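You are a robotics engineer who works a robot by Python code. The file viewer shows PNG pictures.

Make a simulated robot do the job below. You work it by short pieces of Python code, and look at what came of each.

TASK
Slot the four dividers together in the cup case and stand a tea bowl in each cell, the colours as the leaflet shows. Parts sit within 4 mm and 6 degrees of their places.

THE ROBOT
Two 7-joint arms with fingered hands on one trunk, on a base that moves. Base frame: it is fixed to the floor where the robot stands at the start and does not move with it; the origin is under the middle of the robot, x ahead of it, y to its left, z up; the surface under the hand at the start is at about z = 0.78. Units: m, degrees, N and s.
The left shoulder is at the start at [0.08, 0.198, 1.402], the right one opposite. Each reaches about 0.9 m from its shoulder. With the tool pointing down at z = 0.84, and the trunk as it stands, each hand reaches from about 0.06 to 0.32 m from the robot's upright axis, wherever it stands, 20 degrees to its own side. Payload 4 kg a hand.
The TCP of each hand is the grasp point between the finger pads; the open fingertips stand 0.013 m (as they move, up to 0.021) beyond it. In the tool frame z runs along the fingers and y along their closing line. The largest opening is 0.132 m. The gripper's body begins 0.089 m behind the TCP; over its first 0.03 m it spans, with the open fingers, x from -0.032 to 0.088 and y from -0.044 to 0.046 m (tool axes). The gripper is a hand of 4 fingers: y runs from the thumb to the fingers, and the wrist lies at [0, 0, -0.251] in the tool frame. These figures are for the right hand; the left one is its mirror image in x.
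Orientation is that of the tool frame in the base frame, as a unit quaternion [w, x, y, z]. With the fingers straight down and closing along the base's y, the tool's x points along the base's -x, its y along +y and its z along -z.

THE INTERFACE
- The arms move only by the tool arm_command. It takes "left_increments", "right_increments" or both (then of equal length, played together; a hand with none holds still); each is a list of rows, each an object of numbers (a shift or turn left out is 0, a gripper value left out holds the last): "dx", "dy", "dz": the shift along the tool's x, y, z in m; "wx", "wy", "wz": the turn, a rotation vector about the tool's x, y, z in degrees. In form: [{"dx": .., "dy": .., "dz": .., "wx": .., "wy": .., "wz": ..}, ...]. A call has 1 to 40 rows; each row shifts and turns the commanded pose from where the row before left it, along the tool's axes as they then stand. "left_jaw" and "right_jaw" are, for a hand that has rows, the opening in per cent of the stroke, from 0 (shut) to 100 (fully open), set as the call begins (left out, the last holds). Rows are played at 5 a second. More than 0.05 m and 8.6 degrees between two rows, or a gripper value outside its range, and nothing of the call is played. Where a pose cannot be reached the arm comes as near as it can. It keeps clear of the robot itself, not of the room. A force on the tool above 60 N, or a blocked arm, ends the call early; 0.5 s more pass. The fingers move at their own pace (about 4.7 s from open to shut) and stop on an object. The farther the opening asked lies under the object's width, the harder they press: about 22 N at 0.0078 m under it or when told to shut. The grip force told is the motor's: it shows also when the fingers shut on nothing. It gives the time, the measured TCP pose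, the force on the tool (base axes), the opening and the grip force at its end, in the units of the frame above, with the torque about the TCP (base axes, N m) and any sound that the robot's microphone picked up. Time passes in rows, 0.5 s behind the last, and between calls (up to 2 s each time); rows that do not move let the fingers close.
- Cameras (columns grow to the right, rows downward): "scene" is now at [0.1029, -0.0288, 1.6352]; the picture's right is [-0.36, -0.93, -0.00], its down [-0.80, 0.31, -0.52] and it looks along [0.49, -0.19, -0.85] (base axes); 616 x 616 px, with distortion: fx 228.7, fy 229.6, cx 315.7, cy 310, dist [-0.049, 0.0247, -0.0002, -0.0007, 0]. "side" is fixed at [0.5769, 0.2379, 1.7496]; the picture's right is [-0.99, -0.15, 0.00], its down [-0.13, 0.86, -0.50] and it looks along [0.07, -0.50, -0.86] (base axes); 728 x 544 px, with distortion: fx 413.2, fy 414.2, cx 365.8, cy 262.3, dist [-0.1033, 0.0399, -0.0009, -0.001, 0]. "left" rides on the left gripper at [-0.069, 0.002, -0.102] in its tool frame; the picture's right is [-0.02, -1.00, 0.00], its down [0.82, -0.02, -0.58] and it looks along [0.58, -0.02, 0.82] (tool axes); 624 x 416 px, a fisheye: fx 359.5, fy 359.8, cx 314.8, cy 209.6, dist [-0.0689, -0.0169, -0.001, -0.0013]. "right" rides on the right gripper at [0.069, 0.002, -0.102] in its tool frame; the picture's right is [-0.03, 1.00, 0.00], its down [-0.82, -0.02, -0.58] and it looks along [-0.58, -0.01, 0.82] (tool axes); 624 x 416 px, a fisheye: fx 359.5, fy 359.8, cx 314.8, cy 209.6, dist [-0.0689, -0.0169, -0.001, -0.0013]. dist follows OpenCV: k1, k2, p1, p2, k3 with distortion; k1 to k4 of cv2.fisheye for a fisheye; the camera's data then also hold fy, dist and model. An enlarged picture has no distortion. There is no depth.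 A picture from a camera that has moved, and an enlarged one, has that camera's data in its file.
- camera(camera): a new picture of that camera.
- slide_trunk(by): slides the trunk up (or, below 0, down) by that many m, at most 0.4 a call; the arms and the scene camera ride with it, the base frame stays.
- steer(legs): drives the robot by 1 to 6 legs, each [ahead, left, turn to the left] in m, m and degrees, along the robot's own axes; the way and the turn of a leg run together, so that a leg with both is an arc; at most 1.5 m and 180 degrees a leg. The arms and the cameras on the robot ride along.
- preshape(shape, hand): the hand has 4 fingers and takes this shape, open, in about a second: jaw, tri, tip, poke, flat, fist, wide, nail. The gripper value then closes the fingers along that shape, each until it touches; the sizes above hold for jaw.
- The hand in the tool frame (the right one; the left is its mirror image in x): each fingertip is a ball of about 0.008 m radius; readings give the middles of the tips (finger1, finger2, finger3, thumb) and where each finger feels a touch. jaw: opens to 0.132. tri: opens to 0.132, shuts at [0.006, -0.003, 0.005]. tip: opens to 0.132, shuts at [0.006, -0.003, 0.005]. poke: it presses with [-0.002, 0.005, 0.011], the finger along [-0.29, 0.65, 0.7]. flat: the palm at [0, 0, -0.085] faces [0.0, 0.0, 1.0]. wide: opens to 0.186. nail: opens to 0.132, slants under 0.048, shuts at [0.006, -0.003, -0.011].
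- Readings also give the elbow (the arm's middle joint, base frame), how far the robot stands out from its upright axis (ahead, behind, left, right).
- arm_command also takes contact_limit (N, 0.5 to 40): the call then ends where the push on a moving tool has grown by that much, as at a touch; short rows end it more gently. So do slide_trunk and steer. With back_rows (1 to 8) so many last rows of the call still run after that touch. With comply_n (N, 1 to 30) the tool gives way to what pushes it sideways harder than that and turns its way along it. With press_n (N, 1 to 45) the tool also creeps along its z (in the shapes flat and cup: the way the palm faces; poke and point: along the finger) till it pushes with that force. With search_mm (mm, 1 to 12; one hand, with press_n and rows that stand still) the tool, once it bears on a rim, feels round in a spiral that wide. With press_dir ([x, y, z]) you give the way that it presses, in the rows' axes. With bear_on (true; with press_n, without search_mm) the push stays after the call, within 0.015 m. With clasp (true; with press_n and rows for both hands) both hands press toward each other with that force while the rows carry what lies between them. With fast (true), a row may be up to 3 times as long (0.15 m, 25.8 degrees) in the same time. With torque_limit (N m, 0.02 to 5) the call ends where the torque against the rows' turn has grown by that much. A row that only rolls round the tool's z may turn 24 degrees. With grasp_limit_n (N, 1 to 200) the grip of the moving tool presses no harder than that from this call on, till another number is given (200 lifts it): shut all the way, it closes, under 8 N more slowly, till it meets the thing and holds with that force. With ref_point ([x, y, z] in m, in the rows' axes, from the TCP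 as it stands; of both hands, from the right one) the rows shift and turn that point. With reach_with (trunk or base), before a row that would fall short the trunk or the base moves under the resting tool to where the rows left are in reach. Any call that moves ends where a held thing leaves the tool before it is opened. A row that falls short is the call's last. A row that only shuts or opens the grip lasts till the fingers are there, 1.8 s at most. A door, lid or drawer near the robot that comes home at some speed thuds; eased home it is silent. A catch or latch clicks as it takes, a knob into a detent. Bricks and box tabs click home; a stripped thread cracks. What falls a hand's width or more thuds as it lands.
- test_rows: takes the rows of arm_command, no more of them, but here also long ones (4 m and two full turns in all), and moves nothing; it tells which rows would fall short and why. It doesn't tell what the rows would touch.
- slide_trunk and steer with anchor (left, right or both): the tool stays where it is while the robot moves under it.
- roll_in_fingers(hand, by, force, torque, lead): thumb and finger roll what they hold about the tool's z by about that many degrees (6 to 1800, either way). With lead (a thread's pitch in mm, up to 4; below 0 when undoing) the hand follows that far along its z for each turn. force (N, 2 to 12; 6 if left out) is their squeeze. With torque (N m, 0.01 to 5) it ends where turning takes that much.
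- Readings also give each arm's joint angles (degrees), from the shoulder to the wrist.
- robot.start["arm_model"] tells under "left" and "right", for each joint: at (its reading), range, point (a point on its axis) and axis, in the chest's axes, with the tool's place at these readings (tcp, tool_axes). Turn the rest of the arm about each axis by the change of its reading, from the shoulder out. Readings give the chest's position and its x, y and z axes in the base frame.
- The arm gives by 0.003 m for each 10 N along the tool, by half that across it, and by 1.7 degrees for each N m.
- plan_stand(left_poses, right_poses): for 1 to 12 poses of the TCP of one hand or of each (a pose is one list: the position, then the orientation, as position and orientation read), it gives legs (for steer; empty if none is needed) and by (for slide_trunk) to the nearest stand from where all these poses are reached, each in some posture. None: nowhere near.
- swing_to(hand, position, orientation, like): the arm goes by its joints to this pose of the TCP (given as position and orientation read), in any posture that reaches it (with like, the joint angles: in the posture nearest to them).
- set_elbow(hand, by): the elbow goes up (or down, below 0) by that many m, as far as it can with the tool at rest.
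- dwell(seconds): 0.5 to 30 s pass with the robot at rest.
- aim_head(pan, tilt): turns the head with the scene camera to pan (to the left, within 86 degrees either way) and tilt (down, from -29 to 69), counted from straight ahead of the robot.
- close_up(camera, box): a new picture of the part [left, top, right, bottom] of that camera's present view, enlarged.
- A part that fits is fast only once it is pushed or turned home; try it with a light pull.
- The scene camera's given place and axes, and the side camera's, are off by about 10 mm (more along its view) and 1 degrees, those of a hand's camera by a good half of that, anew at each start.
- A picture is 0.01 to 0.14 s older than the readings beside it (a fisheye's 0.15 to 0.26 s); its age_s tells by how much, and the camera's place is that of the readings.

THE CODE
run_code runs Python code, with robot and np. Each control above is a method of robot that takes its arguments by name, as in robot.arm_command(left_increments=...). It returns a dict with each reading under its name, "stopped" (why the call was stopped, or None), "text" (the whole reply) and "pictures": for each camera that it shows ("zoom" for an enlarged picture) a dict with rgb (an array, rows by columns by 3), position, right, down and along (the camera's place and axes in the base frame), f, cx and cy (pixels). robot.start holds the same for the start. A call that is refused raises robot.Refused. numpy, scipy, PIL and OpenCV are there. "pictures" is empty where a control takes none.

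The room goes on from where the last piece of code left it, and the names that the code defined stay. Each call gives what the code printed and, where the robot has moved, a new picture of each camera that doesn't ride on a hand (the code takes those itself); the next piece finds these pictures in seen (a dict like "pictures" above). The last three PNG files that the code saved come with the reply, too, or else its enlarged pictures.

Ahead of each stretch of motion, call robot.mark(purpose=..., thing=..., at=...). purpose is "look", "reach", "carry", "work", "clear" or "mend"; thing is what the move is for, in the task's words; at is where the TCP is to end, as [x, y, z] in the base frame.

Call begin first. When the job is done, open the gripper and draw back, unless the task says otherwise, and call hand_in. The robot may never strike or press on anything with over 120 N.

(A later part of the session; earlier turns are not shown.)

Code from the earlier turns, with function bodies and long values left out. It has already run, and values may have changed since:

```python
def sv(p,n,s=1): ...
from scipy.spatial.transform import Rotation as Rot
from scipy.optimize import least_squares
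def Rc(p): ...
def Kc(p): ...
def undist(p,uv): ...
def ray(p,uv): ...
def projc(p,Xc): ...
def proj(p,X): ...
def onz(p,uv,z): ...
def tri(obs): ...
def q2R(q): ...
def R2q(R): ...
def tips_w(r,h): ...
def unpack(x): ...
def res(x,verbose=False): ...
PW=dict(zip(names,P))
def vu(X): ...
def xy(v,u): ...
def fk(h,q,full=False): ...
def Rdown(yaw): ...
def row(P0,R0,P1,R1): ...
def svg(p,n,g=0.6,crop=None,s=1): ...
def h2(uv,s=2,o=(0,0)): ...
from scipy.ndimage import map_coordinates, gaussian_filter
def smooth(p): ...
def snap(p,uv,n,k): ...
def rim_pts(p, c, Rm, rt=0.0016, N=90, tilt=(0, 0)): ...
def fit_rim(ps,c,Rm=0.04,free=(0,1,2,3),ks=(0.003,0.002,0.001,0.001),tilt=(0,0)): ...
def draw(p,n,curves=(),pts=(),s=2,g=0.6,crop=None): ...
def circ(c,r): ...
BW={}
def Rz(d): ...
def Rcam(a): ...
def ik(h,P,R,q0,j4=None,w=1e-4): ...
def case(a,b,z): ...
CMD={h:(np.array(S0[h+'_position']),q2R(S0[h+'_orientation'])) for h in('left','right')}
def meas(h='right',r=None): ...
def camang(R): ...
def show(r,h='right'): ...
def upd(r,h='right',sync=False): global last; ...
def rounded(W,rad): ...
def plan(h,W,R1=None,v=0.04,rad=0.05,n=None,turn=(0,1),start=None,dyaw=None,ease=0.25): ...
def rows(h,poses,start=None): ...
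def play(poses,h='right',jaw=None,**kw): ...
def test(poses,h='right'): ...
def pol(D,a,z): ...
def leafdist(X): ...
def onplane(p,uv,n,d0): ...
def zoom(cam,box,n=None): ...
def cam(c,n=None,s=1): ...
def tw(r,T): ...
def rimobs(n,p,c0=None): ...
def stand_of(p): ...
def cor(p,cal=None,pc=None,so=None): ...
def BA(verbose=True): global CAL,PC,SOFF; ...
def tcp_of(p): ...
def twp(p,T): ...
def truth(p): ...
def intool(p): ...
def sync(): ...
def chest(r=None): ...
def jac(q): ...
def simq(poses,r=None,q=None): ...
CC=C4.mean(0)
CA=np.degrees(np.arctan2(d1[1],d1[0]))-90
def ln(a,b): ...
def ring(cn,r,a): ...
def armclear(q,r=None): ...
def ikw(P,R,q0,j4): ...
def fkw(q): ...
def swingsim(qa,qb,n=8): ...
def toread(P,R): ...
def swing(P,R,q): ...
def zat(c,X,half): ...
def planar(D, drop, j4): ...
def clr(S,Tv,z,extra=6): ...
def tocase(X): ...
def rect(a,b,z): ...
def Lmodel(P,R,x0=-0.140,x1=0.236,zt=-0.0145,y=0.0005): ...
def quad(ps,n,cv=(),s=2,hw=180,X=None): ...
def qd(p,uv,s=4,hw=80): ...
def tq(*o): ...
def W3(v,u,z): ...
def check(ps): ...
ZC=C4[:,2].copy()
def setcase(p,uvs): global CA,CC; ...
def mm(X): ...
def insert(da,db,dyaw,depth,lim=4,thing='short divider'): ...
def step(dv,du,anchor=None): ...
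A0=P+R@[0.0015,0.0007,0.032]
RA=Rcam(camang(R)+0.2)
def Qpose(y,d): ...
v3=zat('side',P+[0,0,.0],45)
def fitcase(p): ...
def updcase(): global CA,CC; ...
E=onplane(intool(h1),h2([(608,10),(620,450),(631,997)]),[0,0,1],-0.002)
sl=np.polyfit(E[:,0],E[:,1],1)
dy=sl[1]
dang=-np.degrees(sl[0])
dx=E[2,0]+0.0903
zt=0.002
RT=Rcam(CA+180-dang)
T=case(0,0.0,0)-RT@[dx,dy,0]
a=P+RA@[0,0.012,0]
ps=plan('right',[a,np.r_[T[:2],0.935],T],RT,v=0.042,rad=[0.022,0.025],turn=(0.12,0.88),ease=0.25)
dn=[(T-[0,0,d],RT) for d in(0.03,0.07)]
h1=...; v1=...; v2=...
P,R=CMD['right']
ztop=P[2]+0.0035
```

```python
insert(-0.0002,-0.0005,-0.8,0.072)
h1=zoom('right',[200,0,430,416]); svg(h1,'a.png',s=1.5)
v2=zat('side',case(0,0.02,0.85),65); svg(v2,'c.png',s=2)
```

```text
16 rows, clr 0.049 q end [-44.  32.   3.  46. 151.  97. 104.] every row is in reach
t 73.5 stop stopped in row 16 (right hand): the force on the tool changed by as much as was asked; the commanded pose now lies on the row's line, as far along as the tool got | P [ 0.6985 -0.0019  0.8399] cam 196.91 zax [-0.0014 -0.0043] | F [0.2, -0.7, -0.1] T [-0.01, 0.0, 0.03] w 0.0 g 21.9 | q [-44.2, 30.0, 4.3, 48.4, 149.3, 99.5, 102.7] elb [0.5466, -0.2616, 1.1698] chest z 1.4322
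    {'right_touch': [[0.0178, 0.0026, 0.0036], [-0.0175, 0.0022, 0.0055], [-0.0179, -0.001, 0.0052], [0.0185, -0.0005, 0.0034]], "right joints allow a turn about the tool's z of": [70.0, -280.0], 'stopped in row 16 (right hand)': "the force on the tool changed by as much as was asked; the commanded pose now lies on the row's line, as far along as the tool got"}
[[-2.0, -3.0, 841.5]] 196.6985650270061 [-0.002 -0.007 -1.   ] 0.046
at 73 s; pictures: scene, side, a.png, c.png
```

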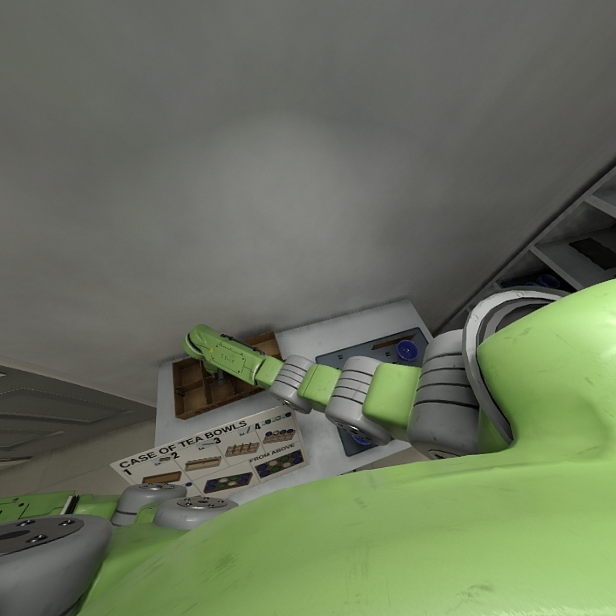

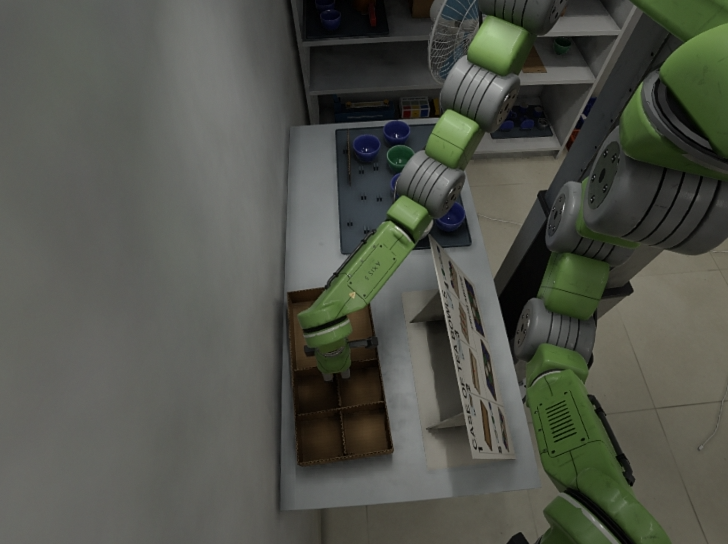

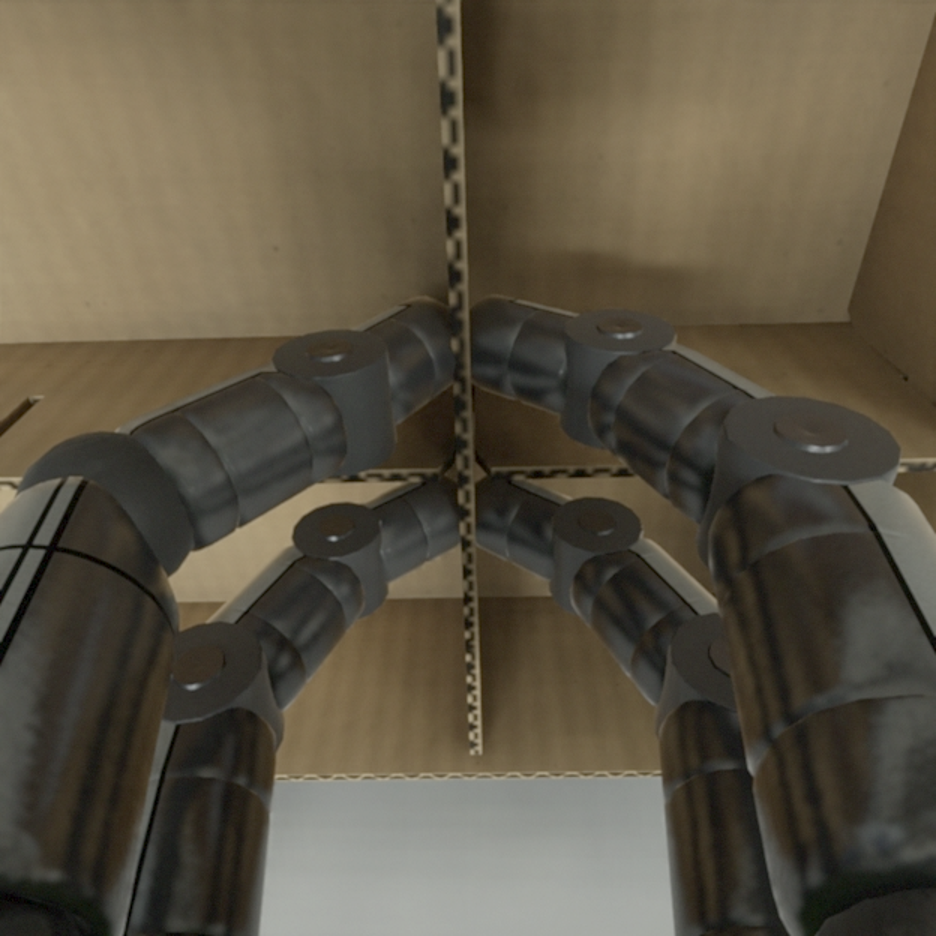

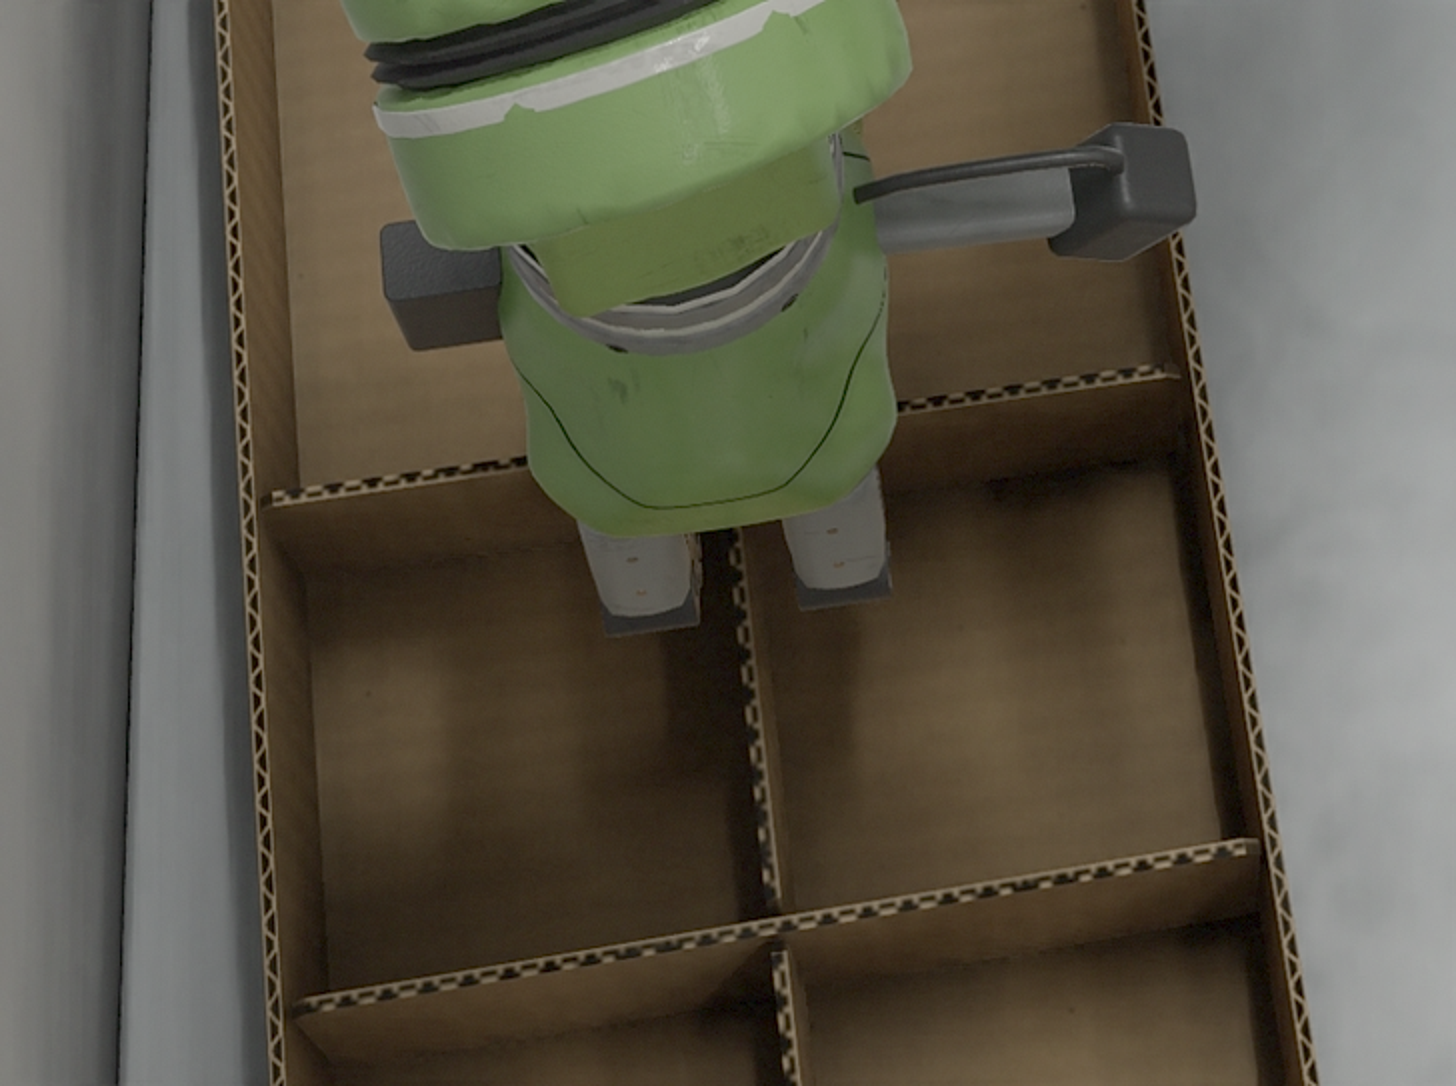

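```python
def finger_pts(w):
    # centre line of a +y finger (y,z) at opening w
    yt=w/2+0.008; a=np.radians(np.interp(w,[0,0.016,0.132],[52,45,-5])); b=np.radians(np.interp(w,[0,0.016,0.132],[26,20,-21]))
    t=np.array([yt,0.005]); d=t+0.0226*np.array([np.sin(a),-np.cos(a)]); p=d+0.034*np.array([np.sin(b),-np.cos(b)])
    return np.r_[np.linspace(t,d,12),np.linspace(d,p,10)[1:]]
def fingers(P,R,w):
    f=finger_pts(w); return [P+np.c_[np.full(len(f),x),s*f[:,0],f[:,1]]@R.T for x,s in((.018,1),(-.018,1),(-.018,-1),(.018,-1))]
def bowl_dist(X,c):
    r=np.linalg.norm(X[:,:2]-c[:2],axis=1); dz=X[:,2]-c[2]; zz=np.clip(dz,-0.04,0)
    return np.hypot(r-(0.0402+0.13*zz),dz-zz)-0.0017-0.008
Bm=(PW['Bnt']+PW['Bft'])/2; Bd=PW['Bnt']-PW['Bft']; Bd[2]=0; Bd/=np.linalg.norm(Bd); Bm=PW['Bft']+0.0903*Bd; Bang=np.degrees(np.arctan2(Bd[1],Bd[0]))
for off in(0.036,0.042,0.048):
    print(off,min(bowl_dist(f,BW['Bl3']).min() for f in fingers(np.r_[(Bm+off*Bd)[:2],0.838],Rcam(Bang),0.014)).round(4))
print(mm(onz(cor(v2),h2([(273,499),(1166,372)]),0.842)))
P,R=CMD['right']; Gb=Bm+0.046*Bd
ps=plan('right',[np.r_[P[:2],0.92],np.r_[Gb[:2],0.92],np.r_[Gb[:2],0.874]],Rcam(Bang),v=0.046,rad=0.05,turn=(0.12,0.92),ease=0.2)
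if check(ps):
    robot.mark(purpose='clear',thing='short divider',at=np.r_[P[:2],0.9].tolist())
    play([(P,R)]*2,jaw=0.014)
    robot.mark(purpose='reach',thing='short divider',at=np.r_[Gb[:2],0.837].tolist())
    play(ps)
    p=sync(); P,R=CMD['right']; print(P,Gb,camang(R),Bang,R[:,2])
    h1=zoom('right',[200,0,430,416]); svg(h1,'a.png',s=2)
    v,s=updcase(); svg(s,'b.png',s=1.5); svg(v,'c.png',s=2)
```

```text
0.036 0.001
0.042 0.0057
0.048 0.0108
[[91.8, -2.2, 842.0], [-89.8, -1.9, 842.0]]
18 rows, clr 0.042 q end [ 41.  -6.  20.  85. 137. 123. 101.] every row is in reach
t 74.8 stop None | P [ 0.6977 -0.0011  0.8429] cam 196.91 zax [-0.0014 -0.0043] | F [-0.6, 0.5, 0.0] T [0.0, -0.02, 0.01] w 0.0149 g 0.1 | q [-44.2, 29.8, 4.5, 48.6, 149.1, 99.9, 102.5] elb [0.5466, -0.2616, 1.1698] chest z 1.4335
    {'left_mean force': [-0.01, 0.1, -0.07], 'right_mean force': [-0.36, -0.15, -0.24], "right joints allow a turn about the tool's z of": [70.0, -280.0]}
t 79.6 stop None | P [ 0.7726 -0.5918  0.8726] cam 101.61 zax [0.0025 0.0031] | F [-0.6, 0.0, -0.3] T [0.0, -0.01, 0.03] w 0.0149 g 0.0 | q [40.7, -6.2, 19.0, 86.5, 137.4, 123.3, 100.7] elb [0.4909, -0.4622, 1.1121] chest z 1.4328
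    {"right joints allow a turn about the tool's z of": [70.0, -280.0]}
[ 0.7705 -0.5915  0.8724] [ 0.7728 -0.5916  0.8449] 101.45406859865595 101.42579122549094 [-0.0002  0.0024 -1.    ]
case moved [0.4 0. ] 0.04 0.52 100
scene offset [-0.3 -0.2] 0.41 1.0 100
at 80 s; pictures: scene, side, a.png, b.png, c.png
```

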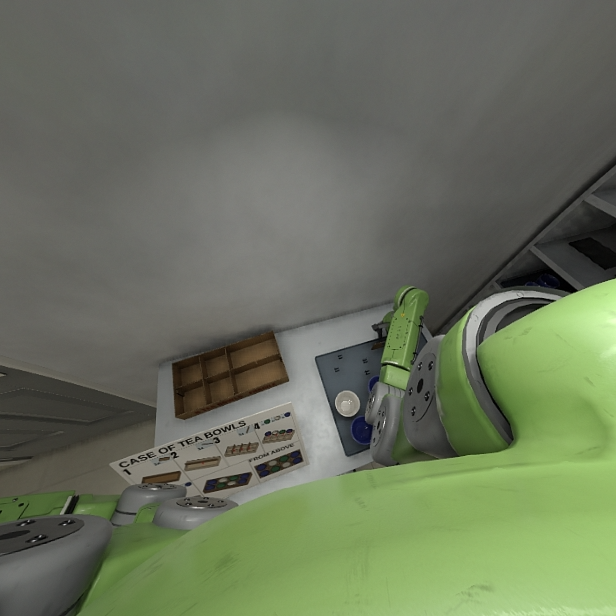

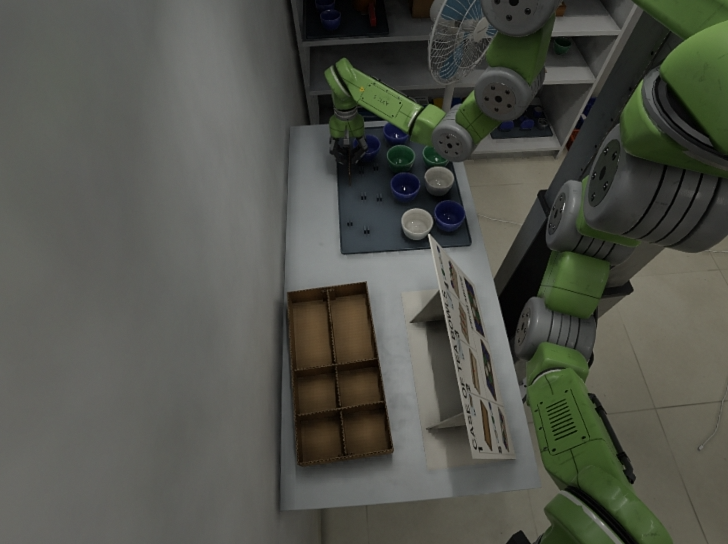

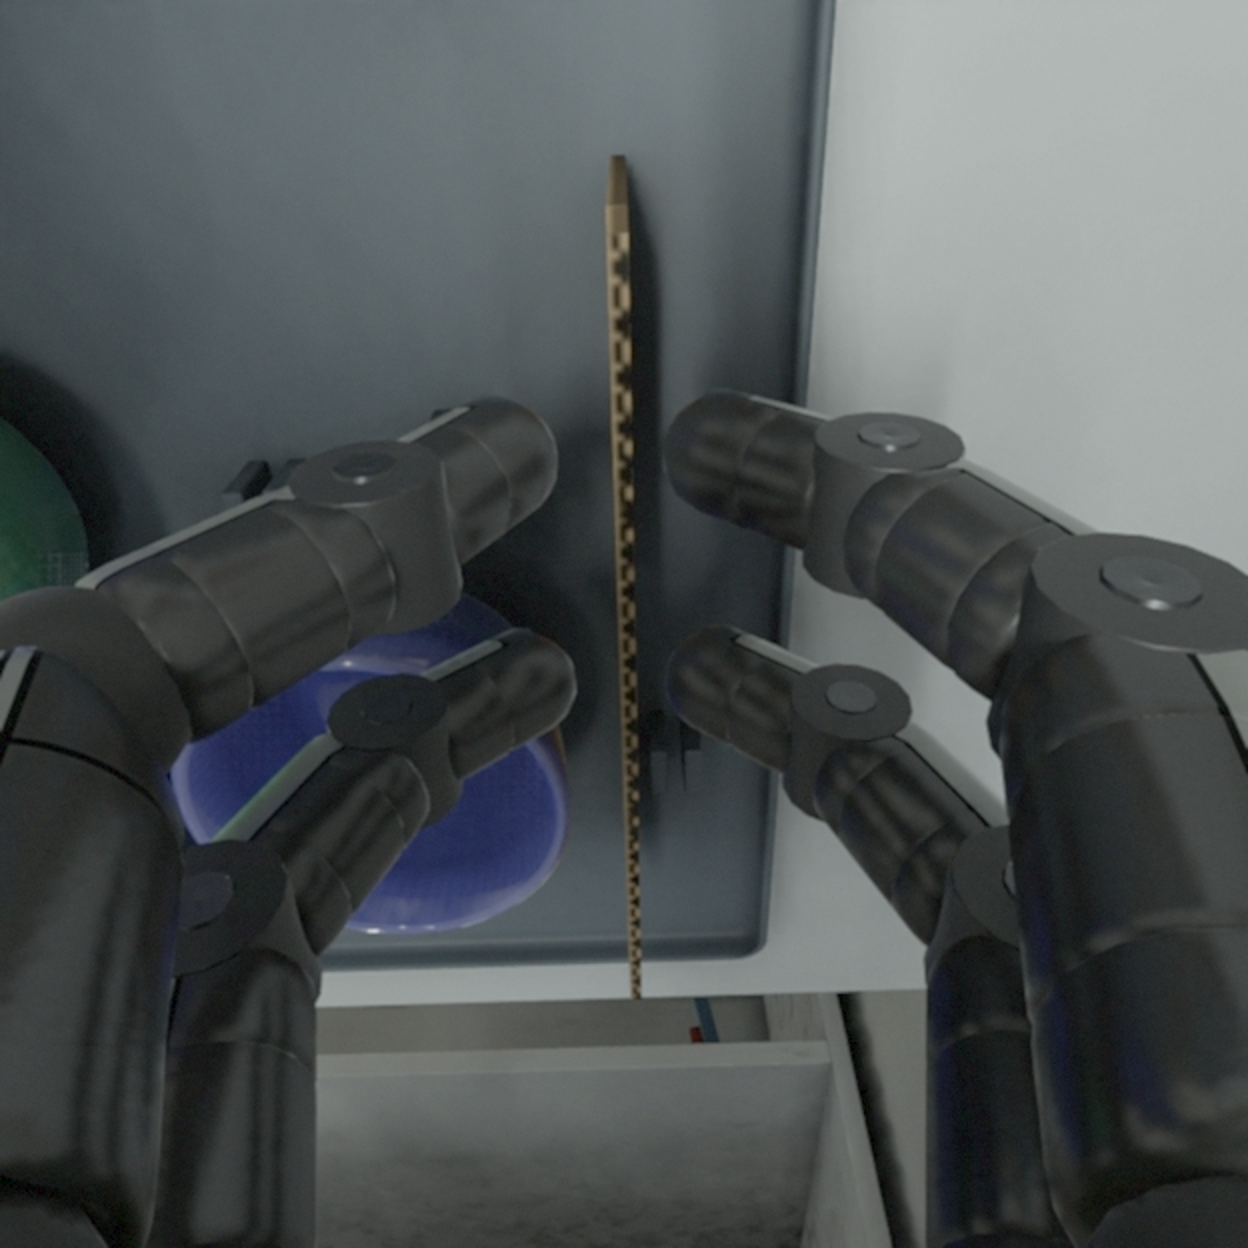

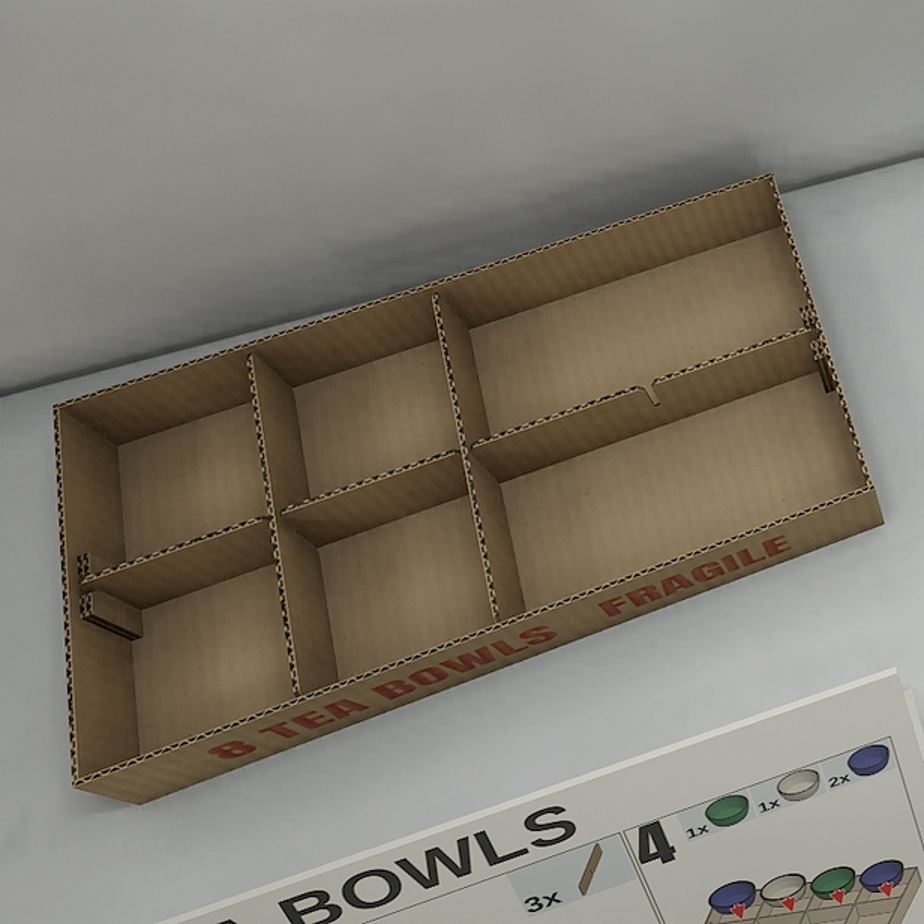

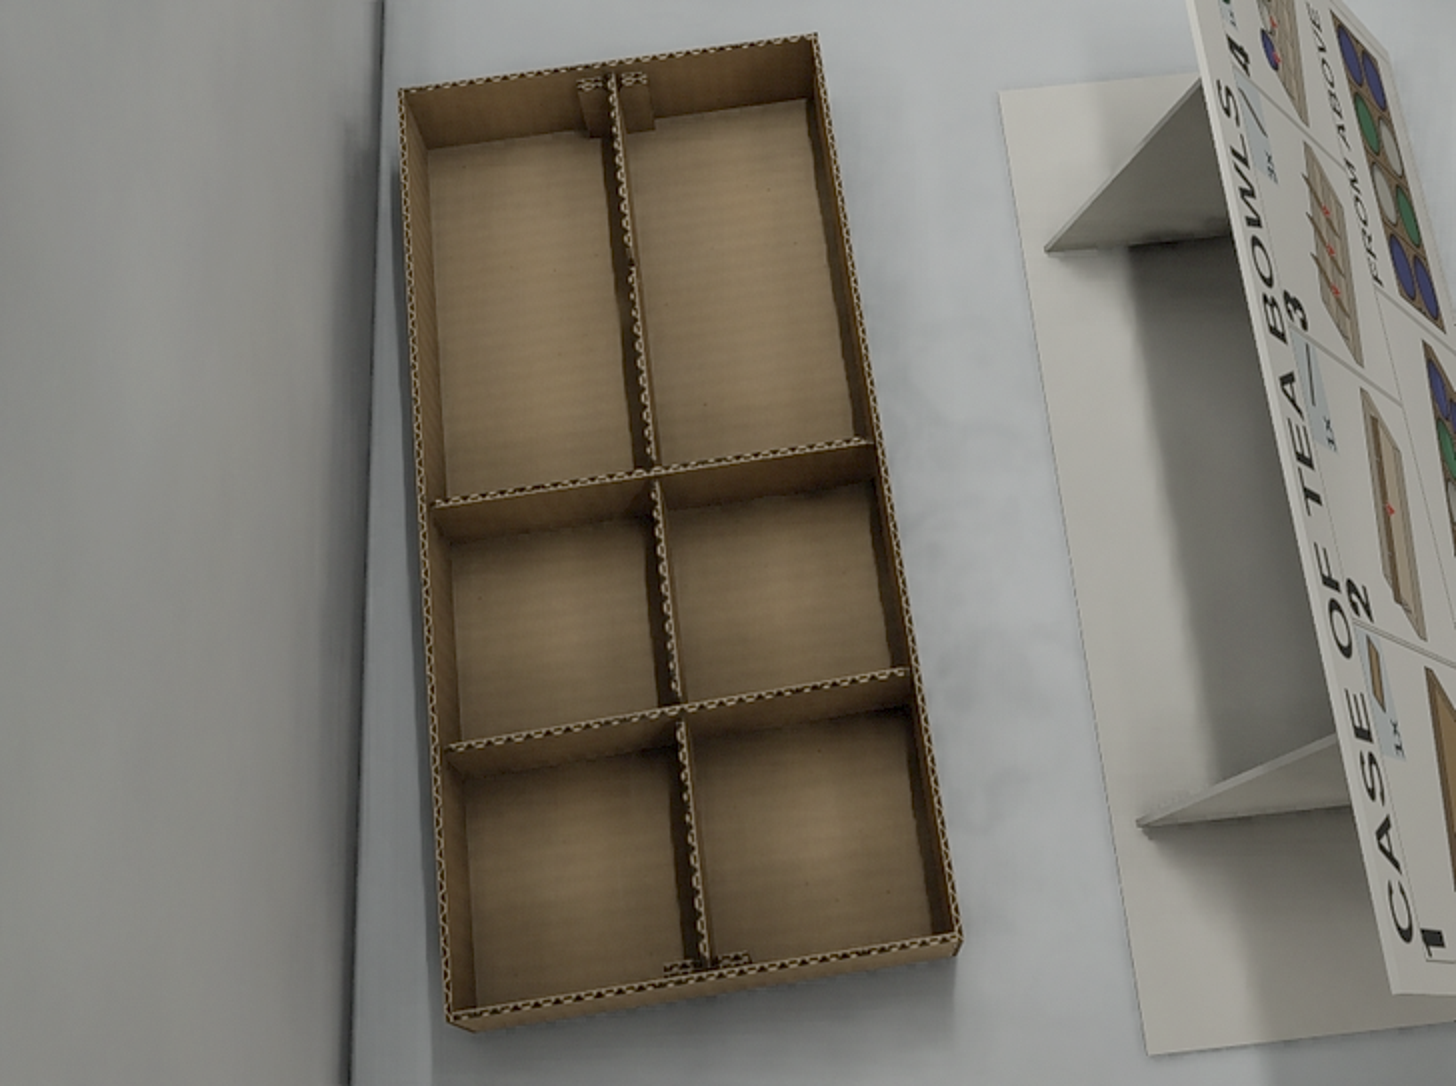

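```python
def updcase():
    global CC,CA
    v=zoom('side',[250,275,450,475]); x,e,k=fitcase(v); x=x-[-0.0002,0.001,0.17]; print('case moved',((x[:2]-CC[:2])*1000).round(1),round(x[2]-CA,2),round(e,2),k); CC=np.r_[x[:2],CC[2]]; CA=x[2]
    s=zat('scene',case(0,0,0.83),65); return v,s
updcase()
P,R=CMD['right']
E=(onz(cor(h1),h2([(619,233),(624,500),(637,997)]),0.8452)-P)@R; print(E)
G=P+R@[0,E[1,1]+0.0001,0]; G[2]=0.838
ps=plan('right',[G],Rcam(camang(R)),v=0.015)
play(ps); r=play([ps[-1]]*3,jaw=0)
p=sync(); P,R=CMD['right']; print(P,camang(R),R[:,2])
h1=zoom('right',[200,0,430,416]); svg(h1,'a.png',s=2)
```

```text
case moved [ 0.2 -1. ] -0.16 0.62 100
[[ 0.0406  0.0013  0.0273]
 [ 0.0009  0.001   0.0272]
 [-0.1379  0.0009  0.0269]]
t 80.6 stop None | P [ 0.7728 -0.5898  0.8393] cam 101.61 zax [-0.0003  0.0028] | F [-1.1, -1.0, -0.1] T [-0.01, -0.01, 0.02] w 0.0149 g 0.1 | q [40.4, -3.9, 14.7, 82.9, 142.2, 114.7, 105.8] elb [0.4914, -0.4636, 1.1073] chest z 1.4328
    {"right joints allow a turn about the tool's z of": [60.0, -280.0]}
t 82.2 stop None | P [ 0.7725 -0.5895  0.8395] cam 101.61 zax [0.0025 0.0031] | F [-0.4, 0.3, -0.1] T [0.0, 0.03, -0.02] w 0.0015 g 22.1 | q [40.4, -4.0, 14.7, 83.0, 142.2, 114.7, 105.8] elb [0.4914, -0.4636, 1.1073] chest z 1.4328
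    {'left_mean force': [-0.06, -0.01, 0.32], 'right_mean force': [-0.14, -0.04, 0.19], 'right_touch': [[0.0174, -0.0001, 0.0047], [-0.018, 0.0009, 0.004], [-0.0185, -0.0016, 0.0036], [0.019, -0.0018, 0.0039]], "right joints allow a turn about the tool's z of": [60.0, -280.0]}
[ 0.7716 -0.5894  0.8392] 101.5381603857687 [ 0.0015  0.0039 -1.    ]
at 82 s; pictures: scene, side, a.png
```

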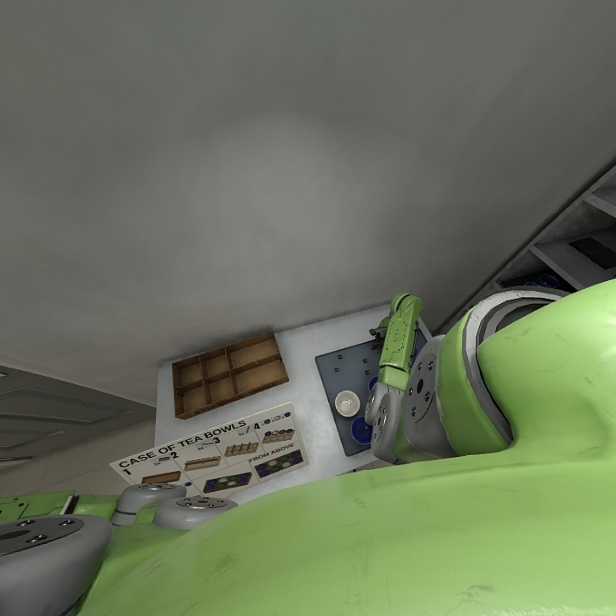

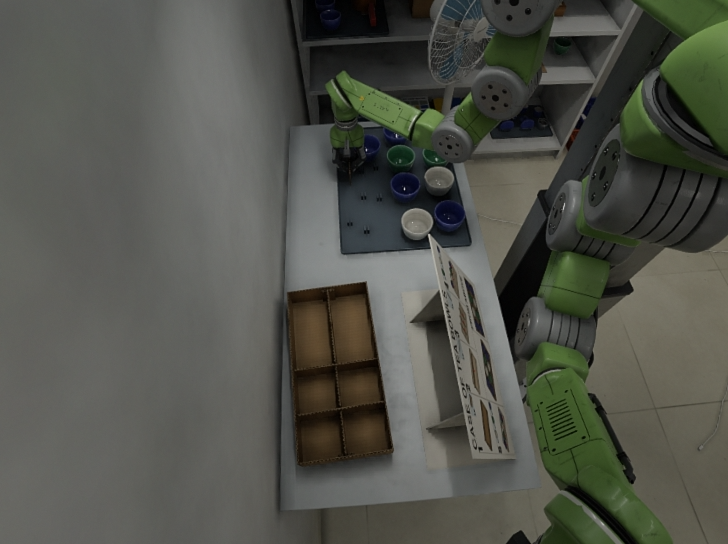

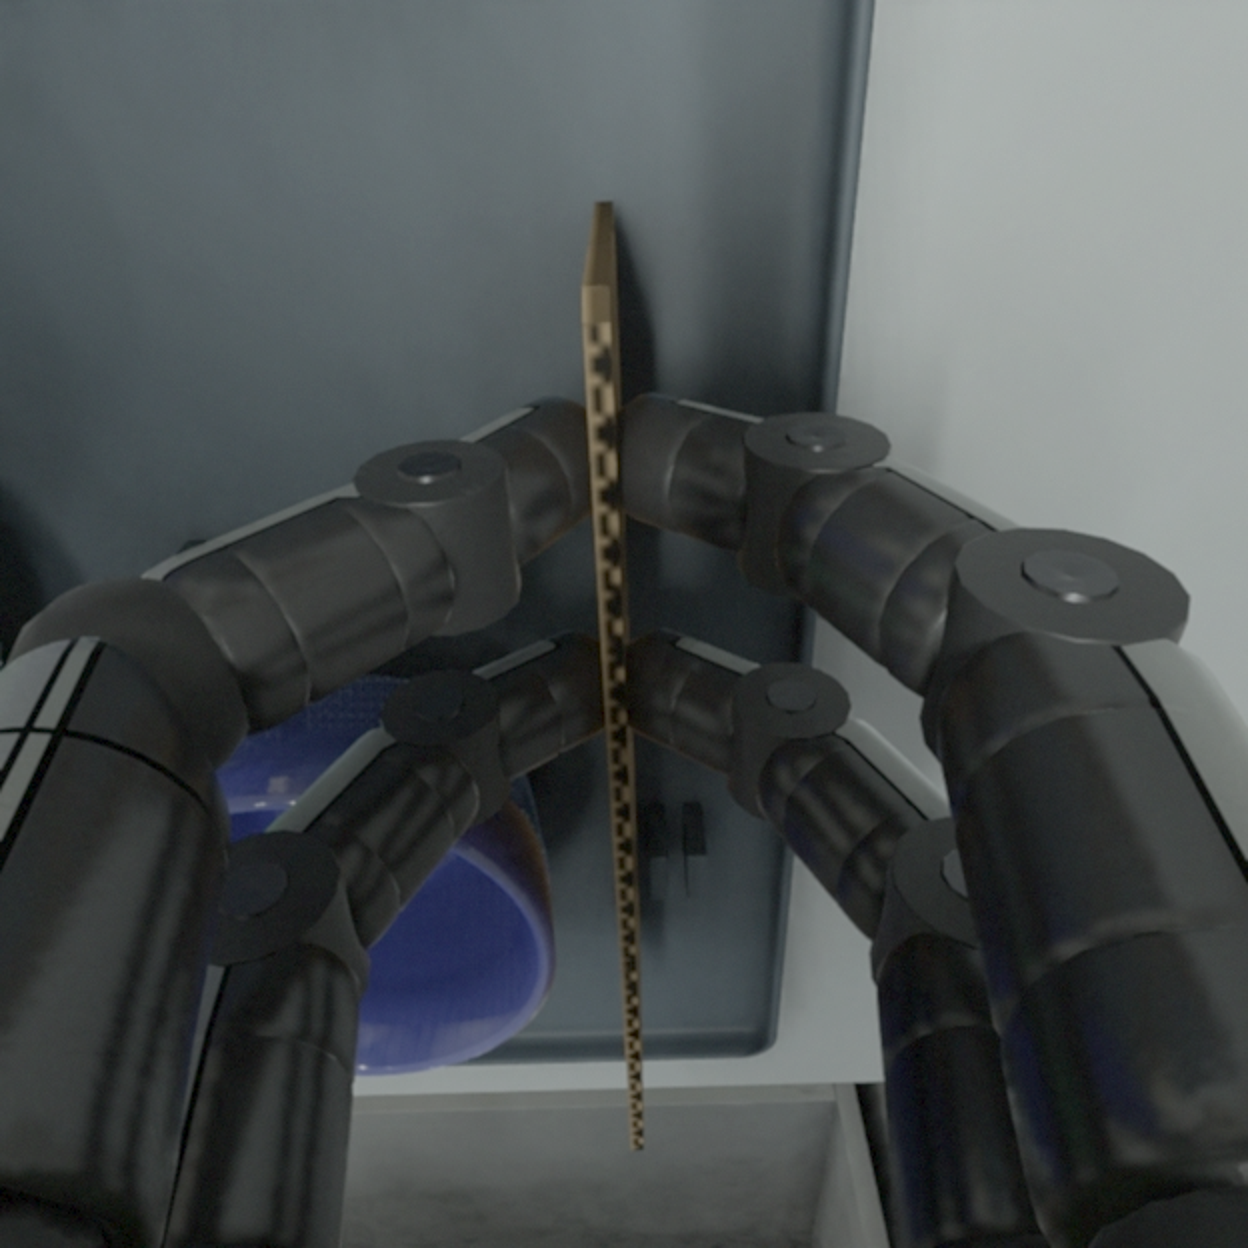

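```python
P,R=CMD['right']
E=(onz(cor(h1),h2([(597,323),(617,700),(637,1149)]),0.8452)-P)@R; print(E)
sl=np.polyfit(E[:,0],E[:,1],1); dx=(E[0,0]+E[2,0])/2; dy=np.polyval(sl,dx); dang=-np.degrees(sl[0]); zt=0.8452-P[2]; print(dx,dy,dang)
RT=Rcam(CA+180-dang); T=case(0,-0.0957,0)-RT@[dx,dy,0]; T[2]=0.8468+0.008+0.058-zt
a=P+R@[0,0.003,0]; a[2]=0.93
ps=plan('right',[a,np.r_[T[:2],0.93],T],RT,v=0.042,rad=[0.022,0.025],turn=(0.15,0.88),ease=0.25)
dn=[(T-[0,0,d],RT) for d in(0.03,0.072)]
if check(ps+dn):
    robot.mark(purpose='carry',thing='short divider',at=(T-[0,0,0.07]).tolist())
    play(ps)
    p=sync(); P,R=CMD['right']; print(mm(T),mm(P),camang(RT),camang(R),R[:,2])
    h1=zoom('right',[200,0,430,416]); svg(h1,'a.png',s=2)
    v1=zat('scene',case(0,-0.095,0.85),45); svg(v1,'b.png',s=1)
    v2=zat('side',case(0,-0.08,0.85),62); svg(v2,'c.png',s=2)
```

```text
[[ 0.0383 -0.001  -0.0059]
 [-0.013  -0.0004 -0.0061]
 [-0.1438  0.0004 -0.0066]]
-0.05275124844806486 -0.0002307643220733149 0.39596021083601685
22 rows, clr 0.012 q end [-39.   5.  13.  72. 144. 111.  93.] every row is in reach
t 86.8 stop None | P [ 0.6786 -0.1062  0.905 ] cam 196.32 zax [ 0.0006 -0.004 ] | F [0.5, 0.8, 0.1] T [0.02, -0.01, 0.01] w 0.0015 g 22.5 | q [-39.2, 1.2, 21.7, 80.0, 133.4, 129.1, 82.1] elb [0.4994, -0.3555, 1.1243] chest z 1.4324
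    {'right_touch': [[0.0174, 0.0012, 0.0039], [-0.0182, 0.0006, 0.0039], [-0.0178, -0.0013, 0.004], [0.0191, -0.0019, 0.0032]], "right joints allow a turn about the tool's z of": [90.0, -260.0]}
[[-52.7, -95.1, 906.8]] [[-51.4, -95.5, 904.7]] 196.48051377638419 196.2996176832687 [ 0.0001 -0.0051 -1.    ]
at 87 s; pictures: scene, side, a.png, b.png, c.png
```

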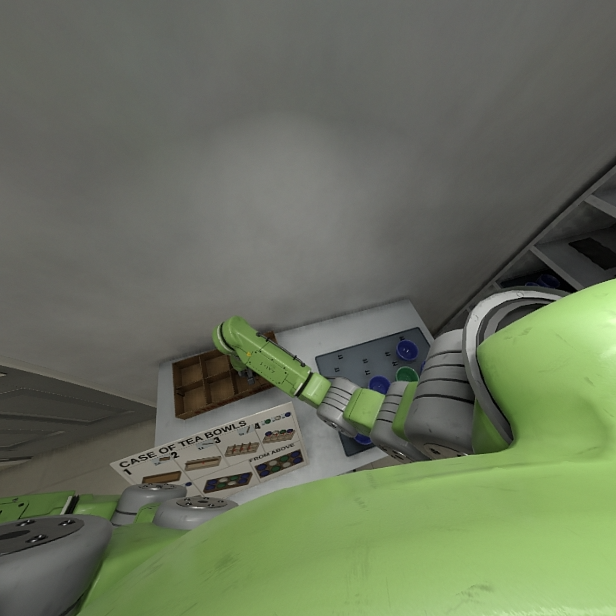

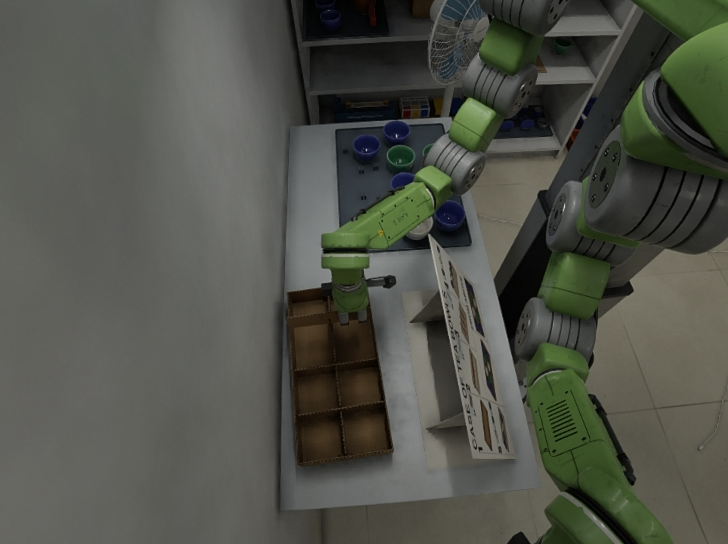

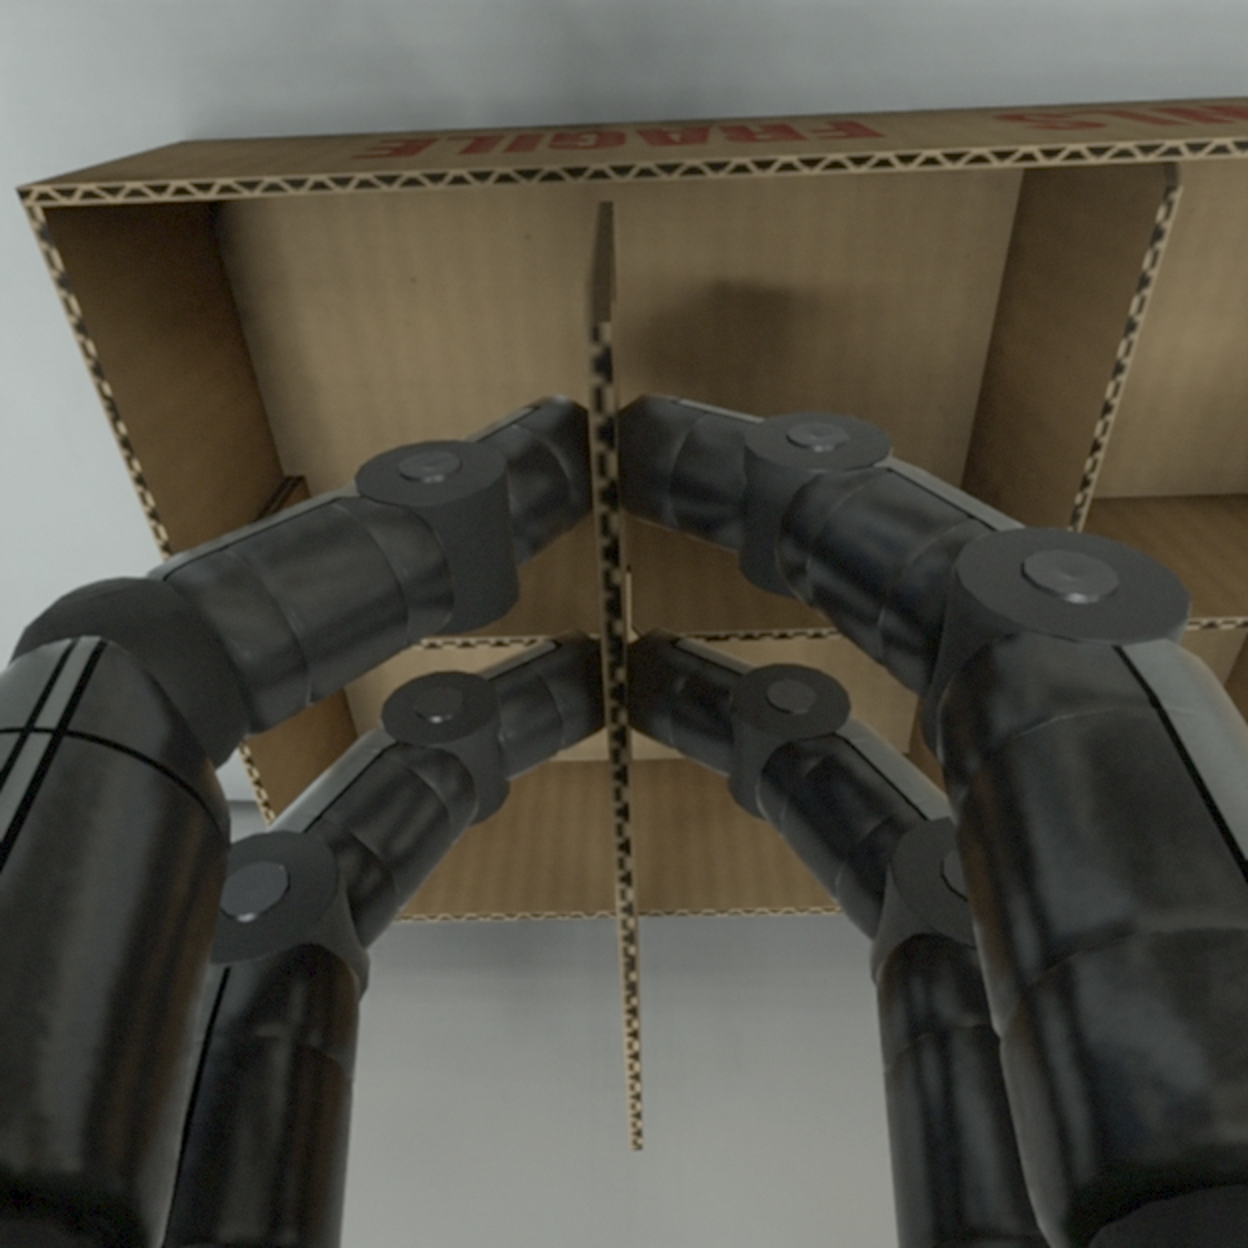

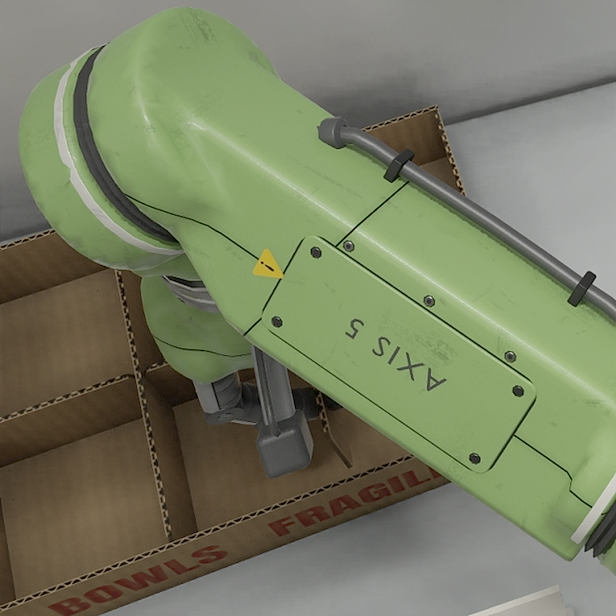

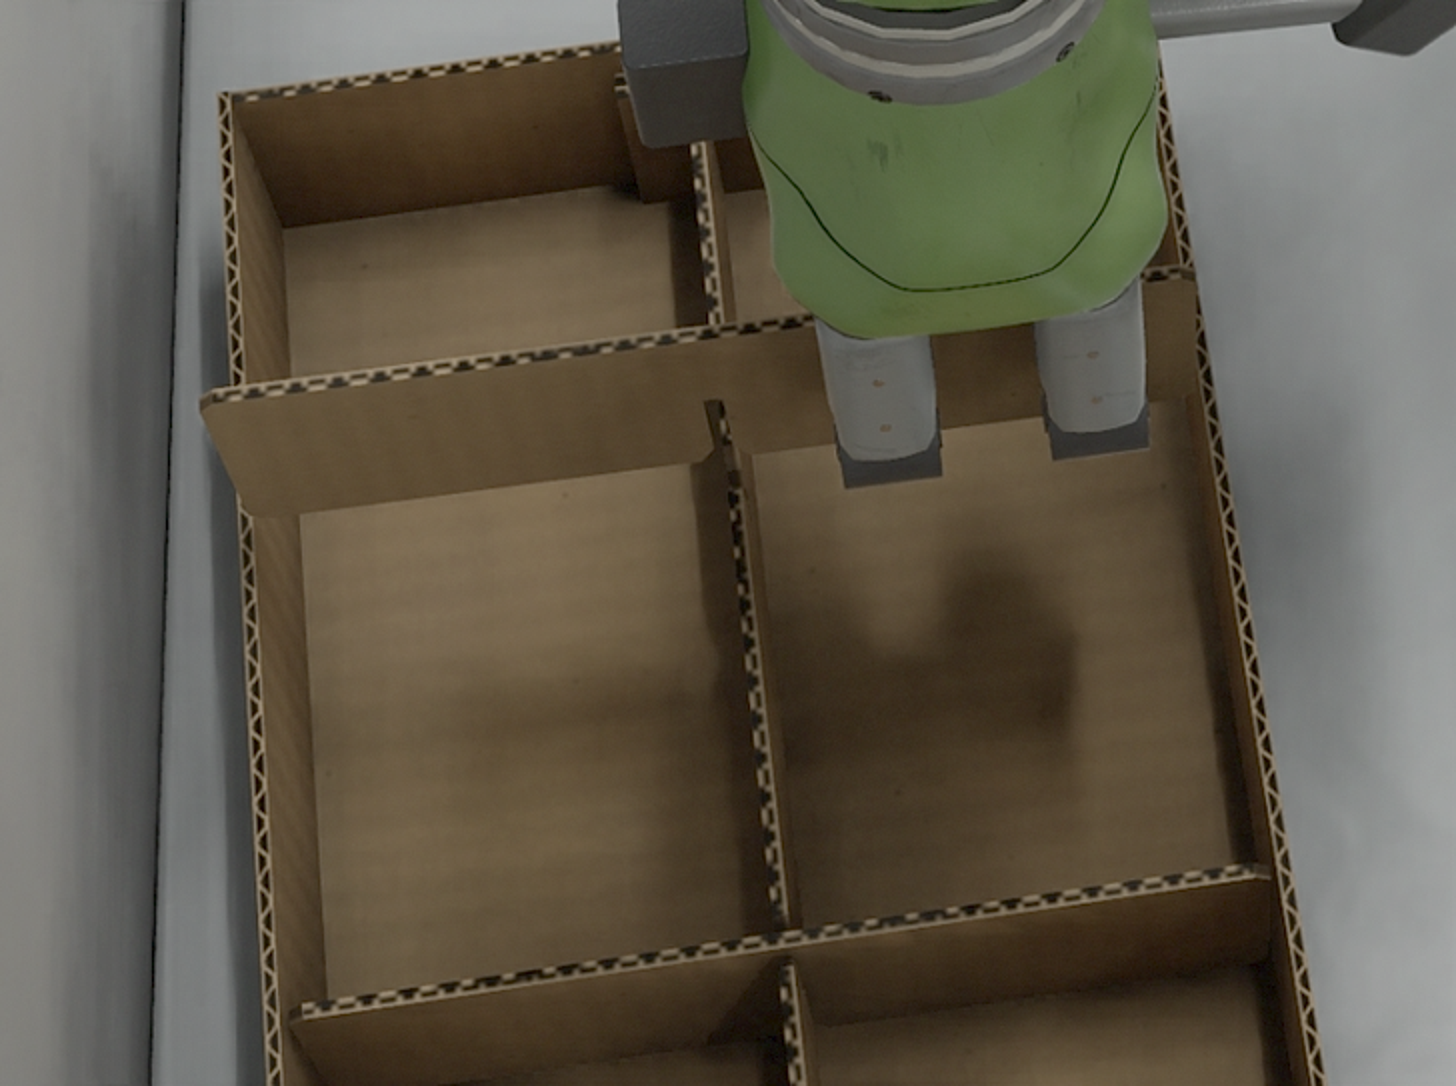

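```python
P,R=CMD['right']; ztop=P[2]+zt+0.001
print('side top',mm(onz(cor(v2),h2([(213,394),(1182,272)]),ztop)),'bottom left face',mm(onz(cor(v2),h2([(256,518),(724,459),(1183,398)]),ztop-0.058)))
print('side long',mm(onz(cor(v2),h2([(731,470),(782,915)]),0.842)),'2nd short',mm(onz(cor(v2),h2([(302,1011),(1257,871)]),0.842)))
print('hand top',mm(onz(cor(h1),h2([(597,323),(637,1149)]),ztop)),'2nd short',mm(onz(cor(h1),h2([(1172,190),(1078,520)]),0.842)),'corner',mm(onz(cor(h1),h2([(16,188)]),0.847)),'slot edge',mm(onz(cor(h1),h2([(631,572)]),0.813)))
print([armclear(q) for q in simq([(P-[0,0,d],R) for d in(0,0.03,0.07)])])
```

```text
side top [[90.9, -98.0, 911.8], [-90.7, -96.3, 911.8]] bottom left face [[93.0, -95.7, 853.8], [0.9, -94.7, 853.8], [-90.4, -94.4, 853.8]]
side long [[0.3, -96.9, 842.0], [-0.5, -6.2, 842.0]] 2nd short [[90.9, -0.9, 842.0], [-91.1, -1.7, 842.0]]
hand top [[-90.0, -96.0, 911.8], [90.8, -96.5, 911.8]] 2nd short [[-88.8, -1.8, 842.0], [-26.8, -1.0, 842.0]] corner [[-96.4, -192.2, 847.0]] slot edge [[0.6, -94.9, 813.0]]
[0.034, 0.024, 0.012]
at 87 s; pictures: none, as the robot has not moved
```

```python
insert(-0.0006,0.0,0.35,0.070)
h1=zoom('right',[200,0,430,416]); svg(h1,'a.png',s=1.5)
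v2=zat('side',case(0,-0.08,0.85),62); svg(v2,'c.png',s=2)
```

```text
16 rows, clr 0.01 q end [-39.   7.  12.  72. 145. 110.  93.] every row is in reach
t 90.7 stop stopped in row 16 (right hand): the force on the tool changed by as much as was asked; the commanded pose now lies on the row's line, as far along as the tool got | P [ 0.6781 -0.1056  0.8376] cam 196.8 zax [ 0.0006 -0.004 ] | F [-0.3, -0.2, -0.6] T [0.0, 0.04, 0.0] w 0.002 g 22.0 | q [-39.2, 5.6, 12.6, 73.3, 143.5, 111.8, 91.7] elb [0.503, -0.3568, 1.117] chest z 1.4333
    {'right_touch': [[0.0175, 0.0011, 0.0037], [-0.0175, 0.0008, 0.0035], [-0.0182, -0.0019, 0.004], [0.0187, -0.0017, 0.004]], "right joints allow a turn about the tool's z of": [80.0, -270.0], 'stopped in row 16 (right hand)': "the force on the tool changed by as much as was asked; the commanded pose now lies on the row's line, as far along as the tool got"}
[[-49.1, -93.8, 837.8]] 196.83342919200865 [-0.0013 -0.0054 -1.    ] 0.012
at 91 s; pictures: scene, side, a.png, c.png
```

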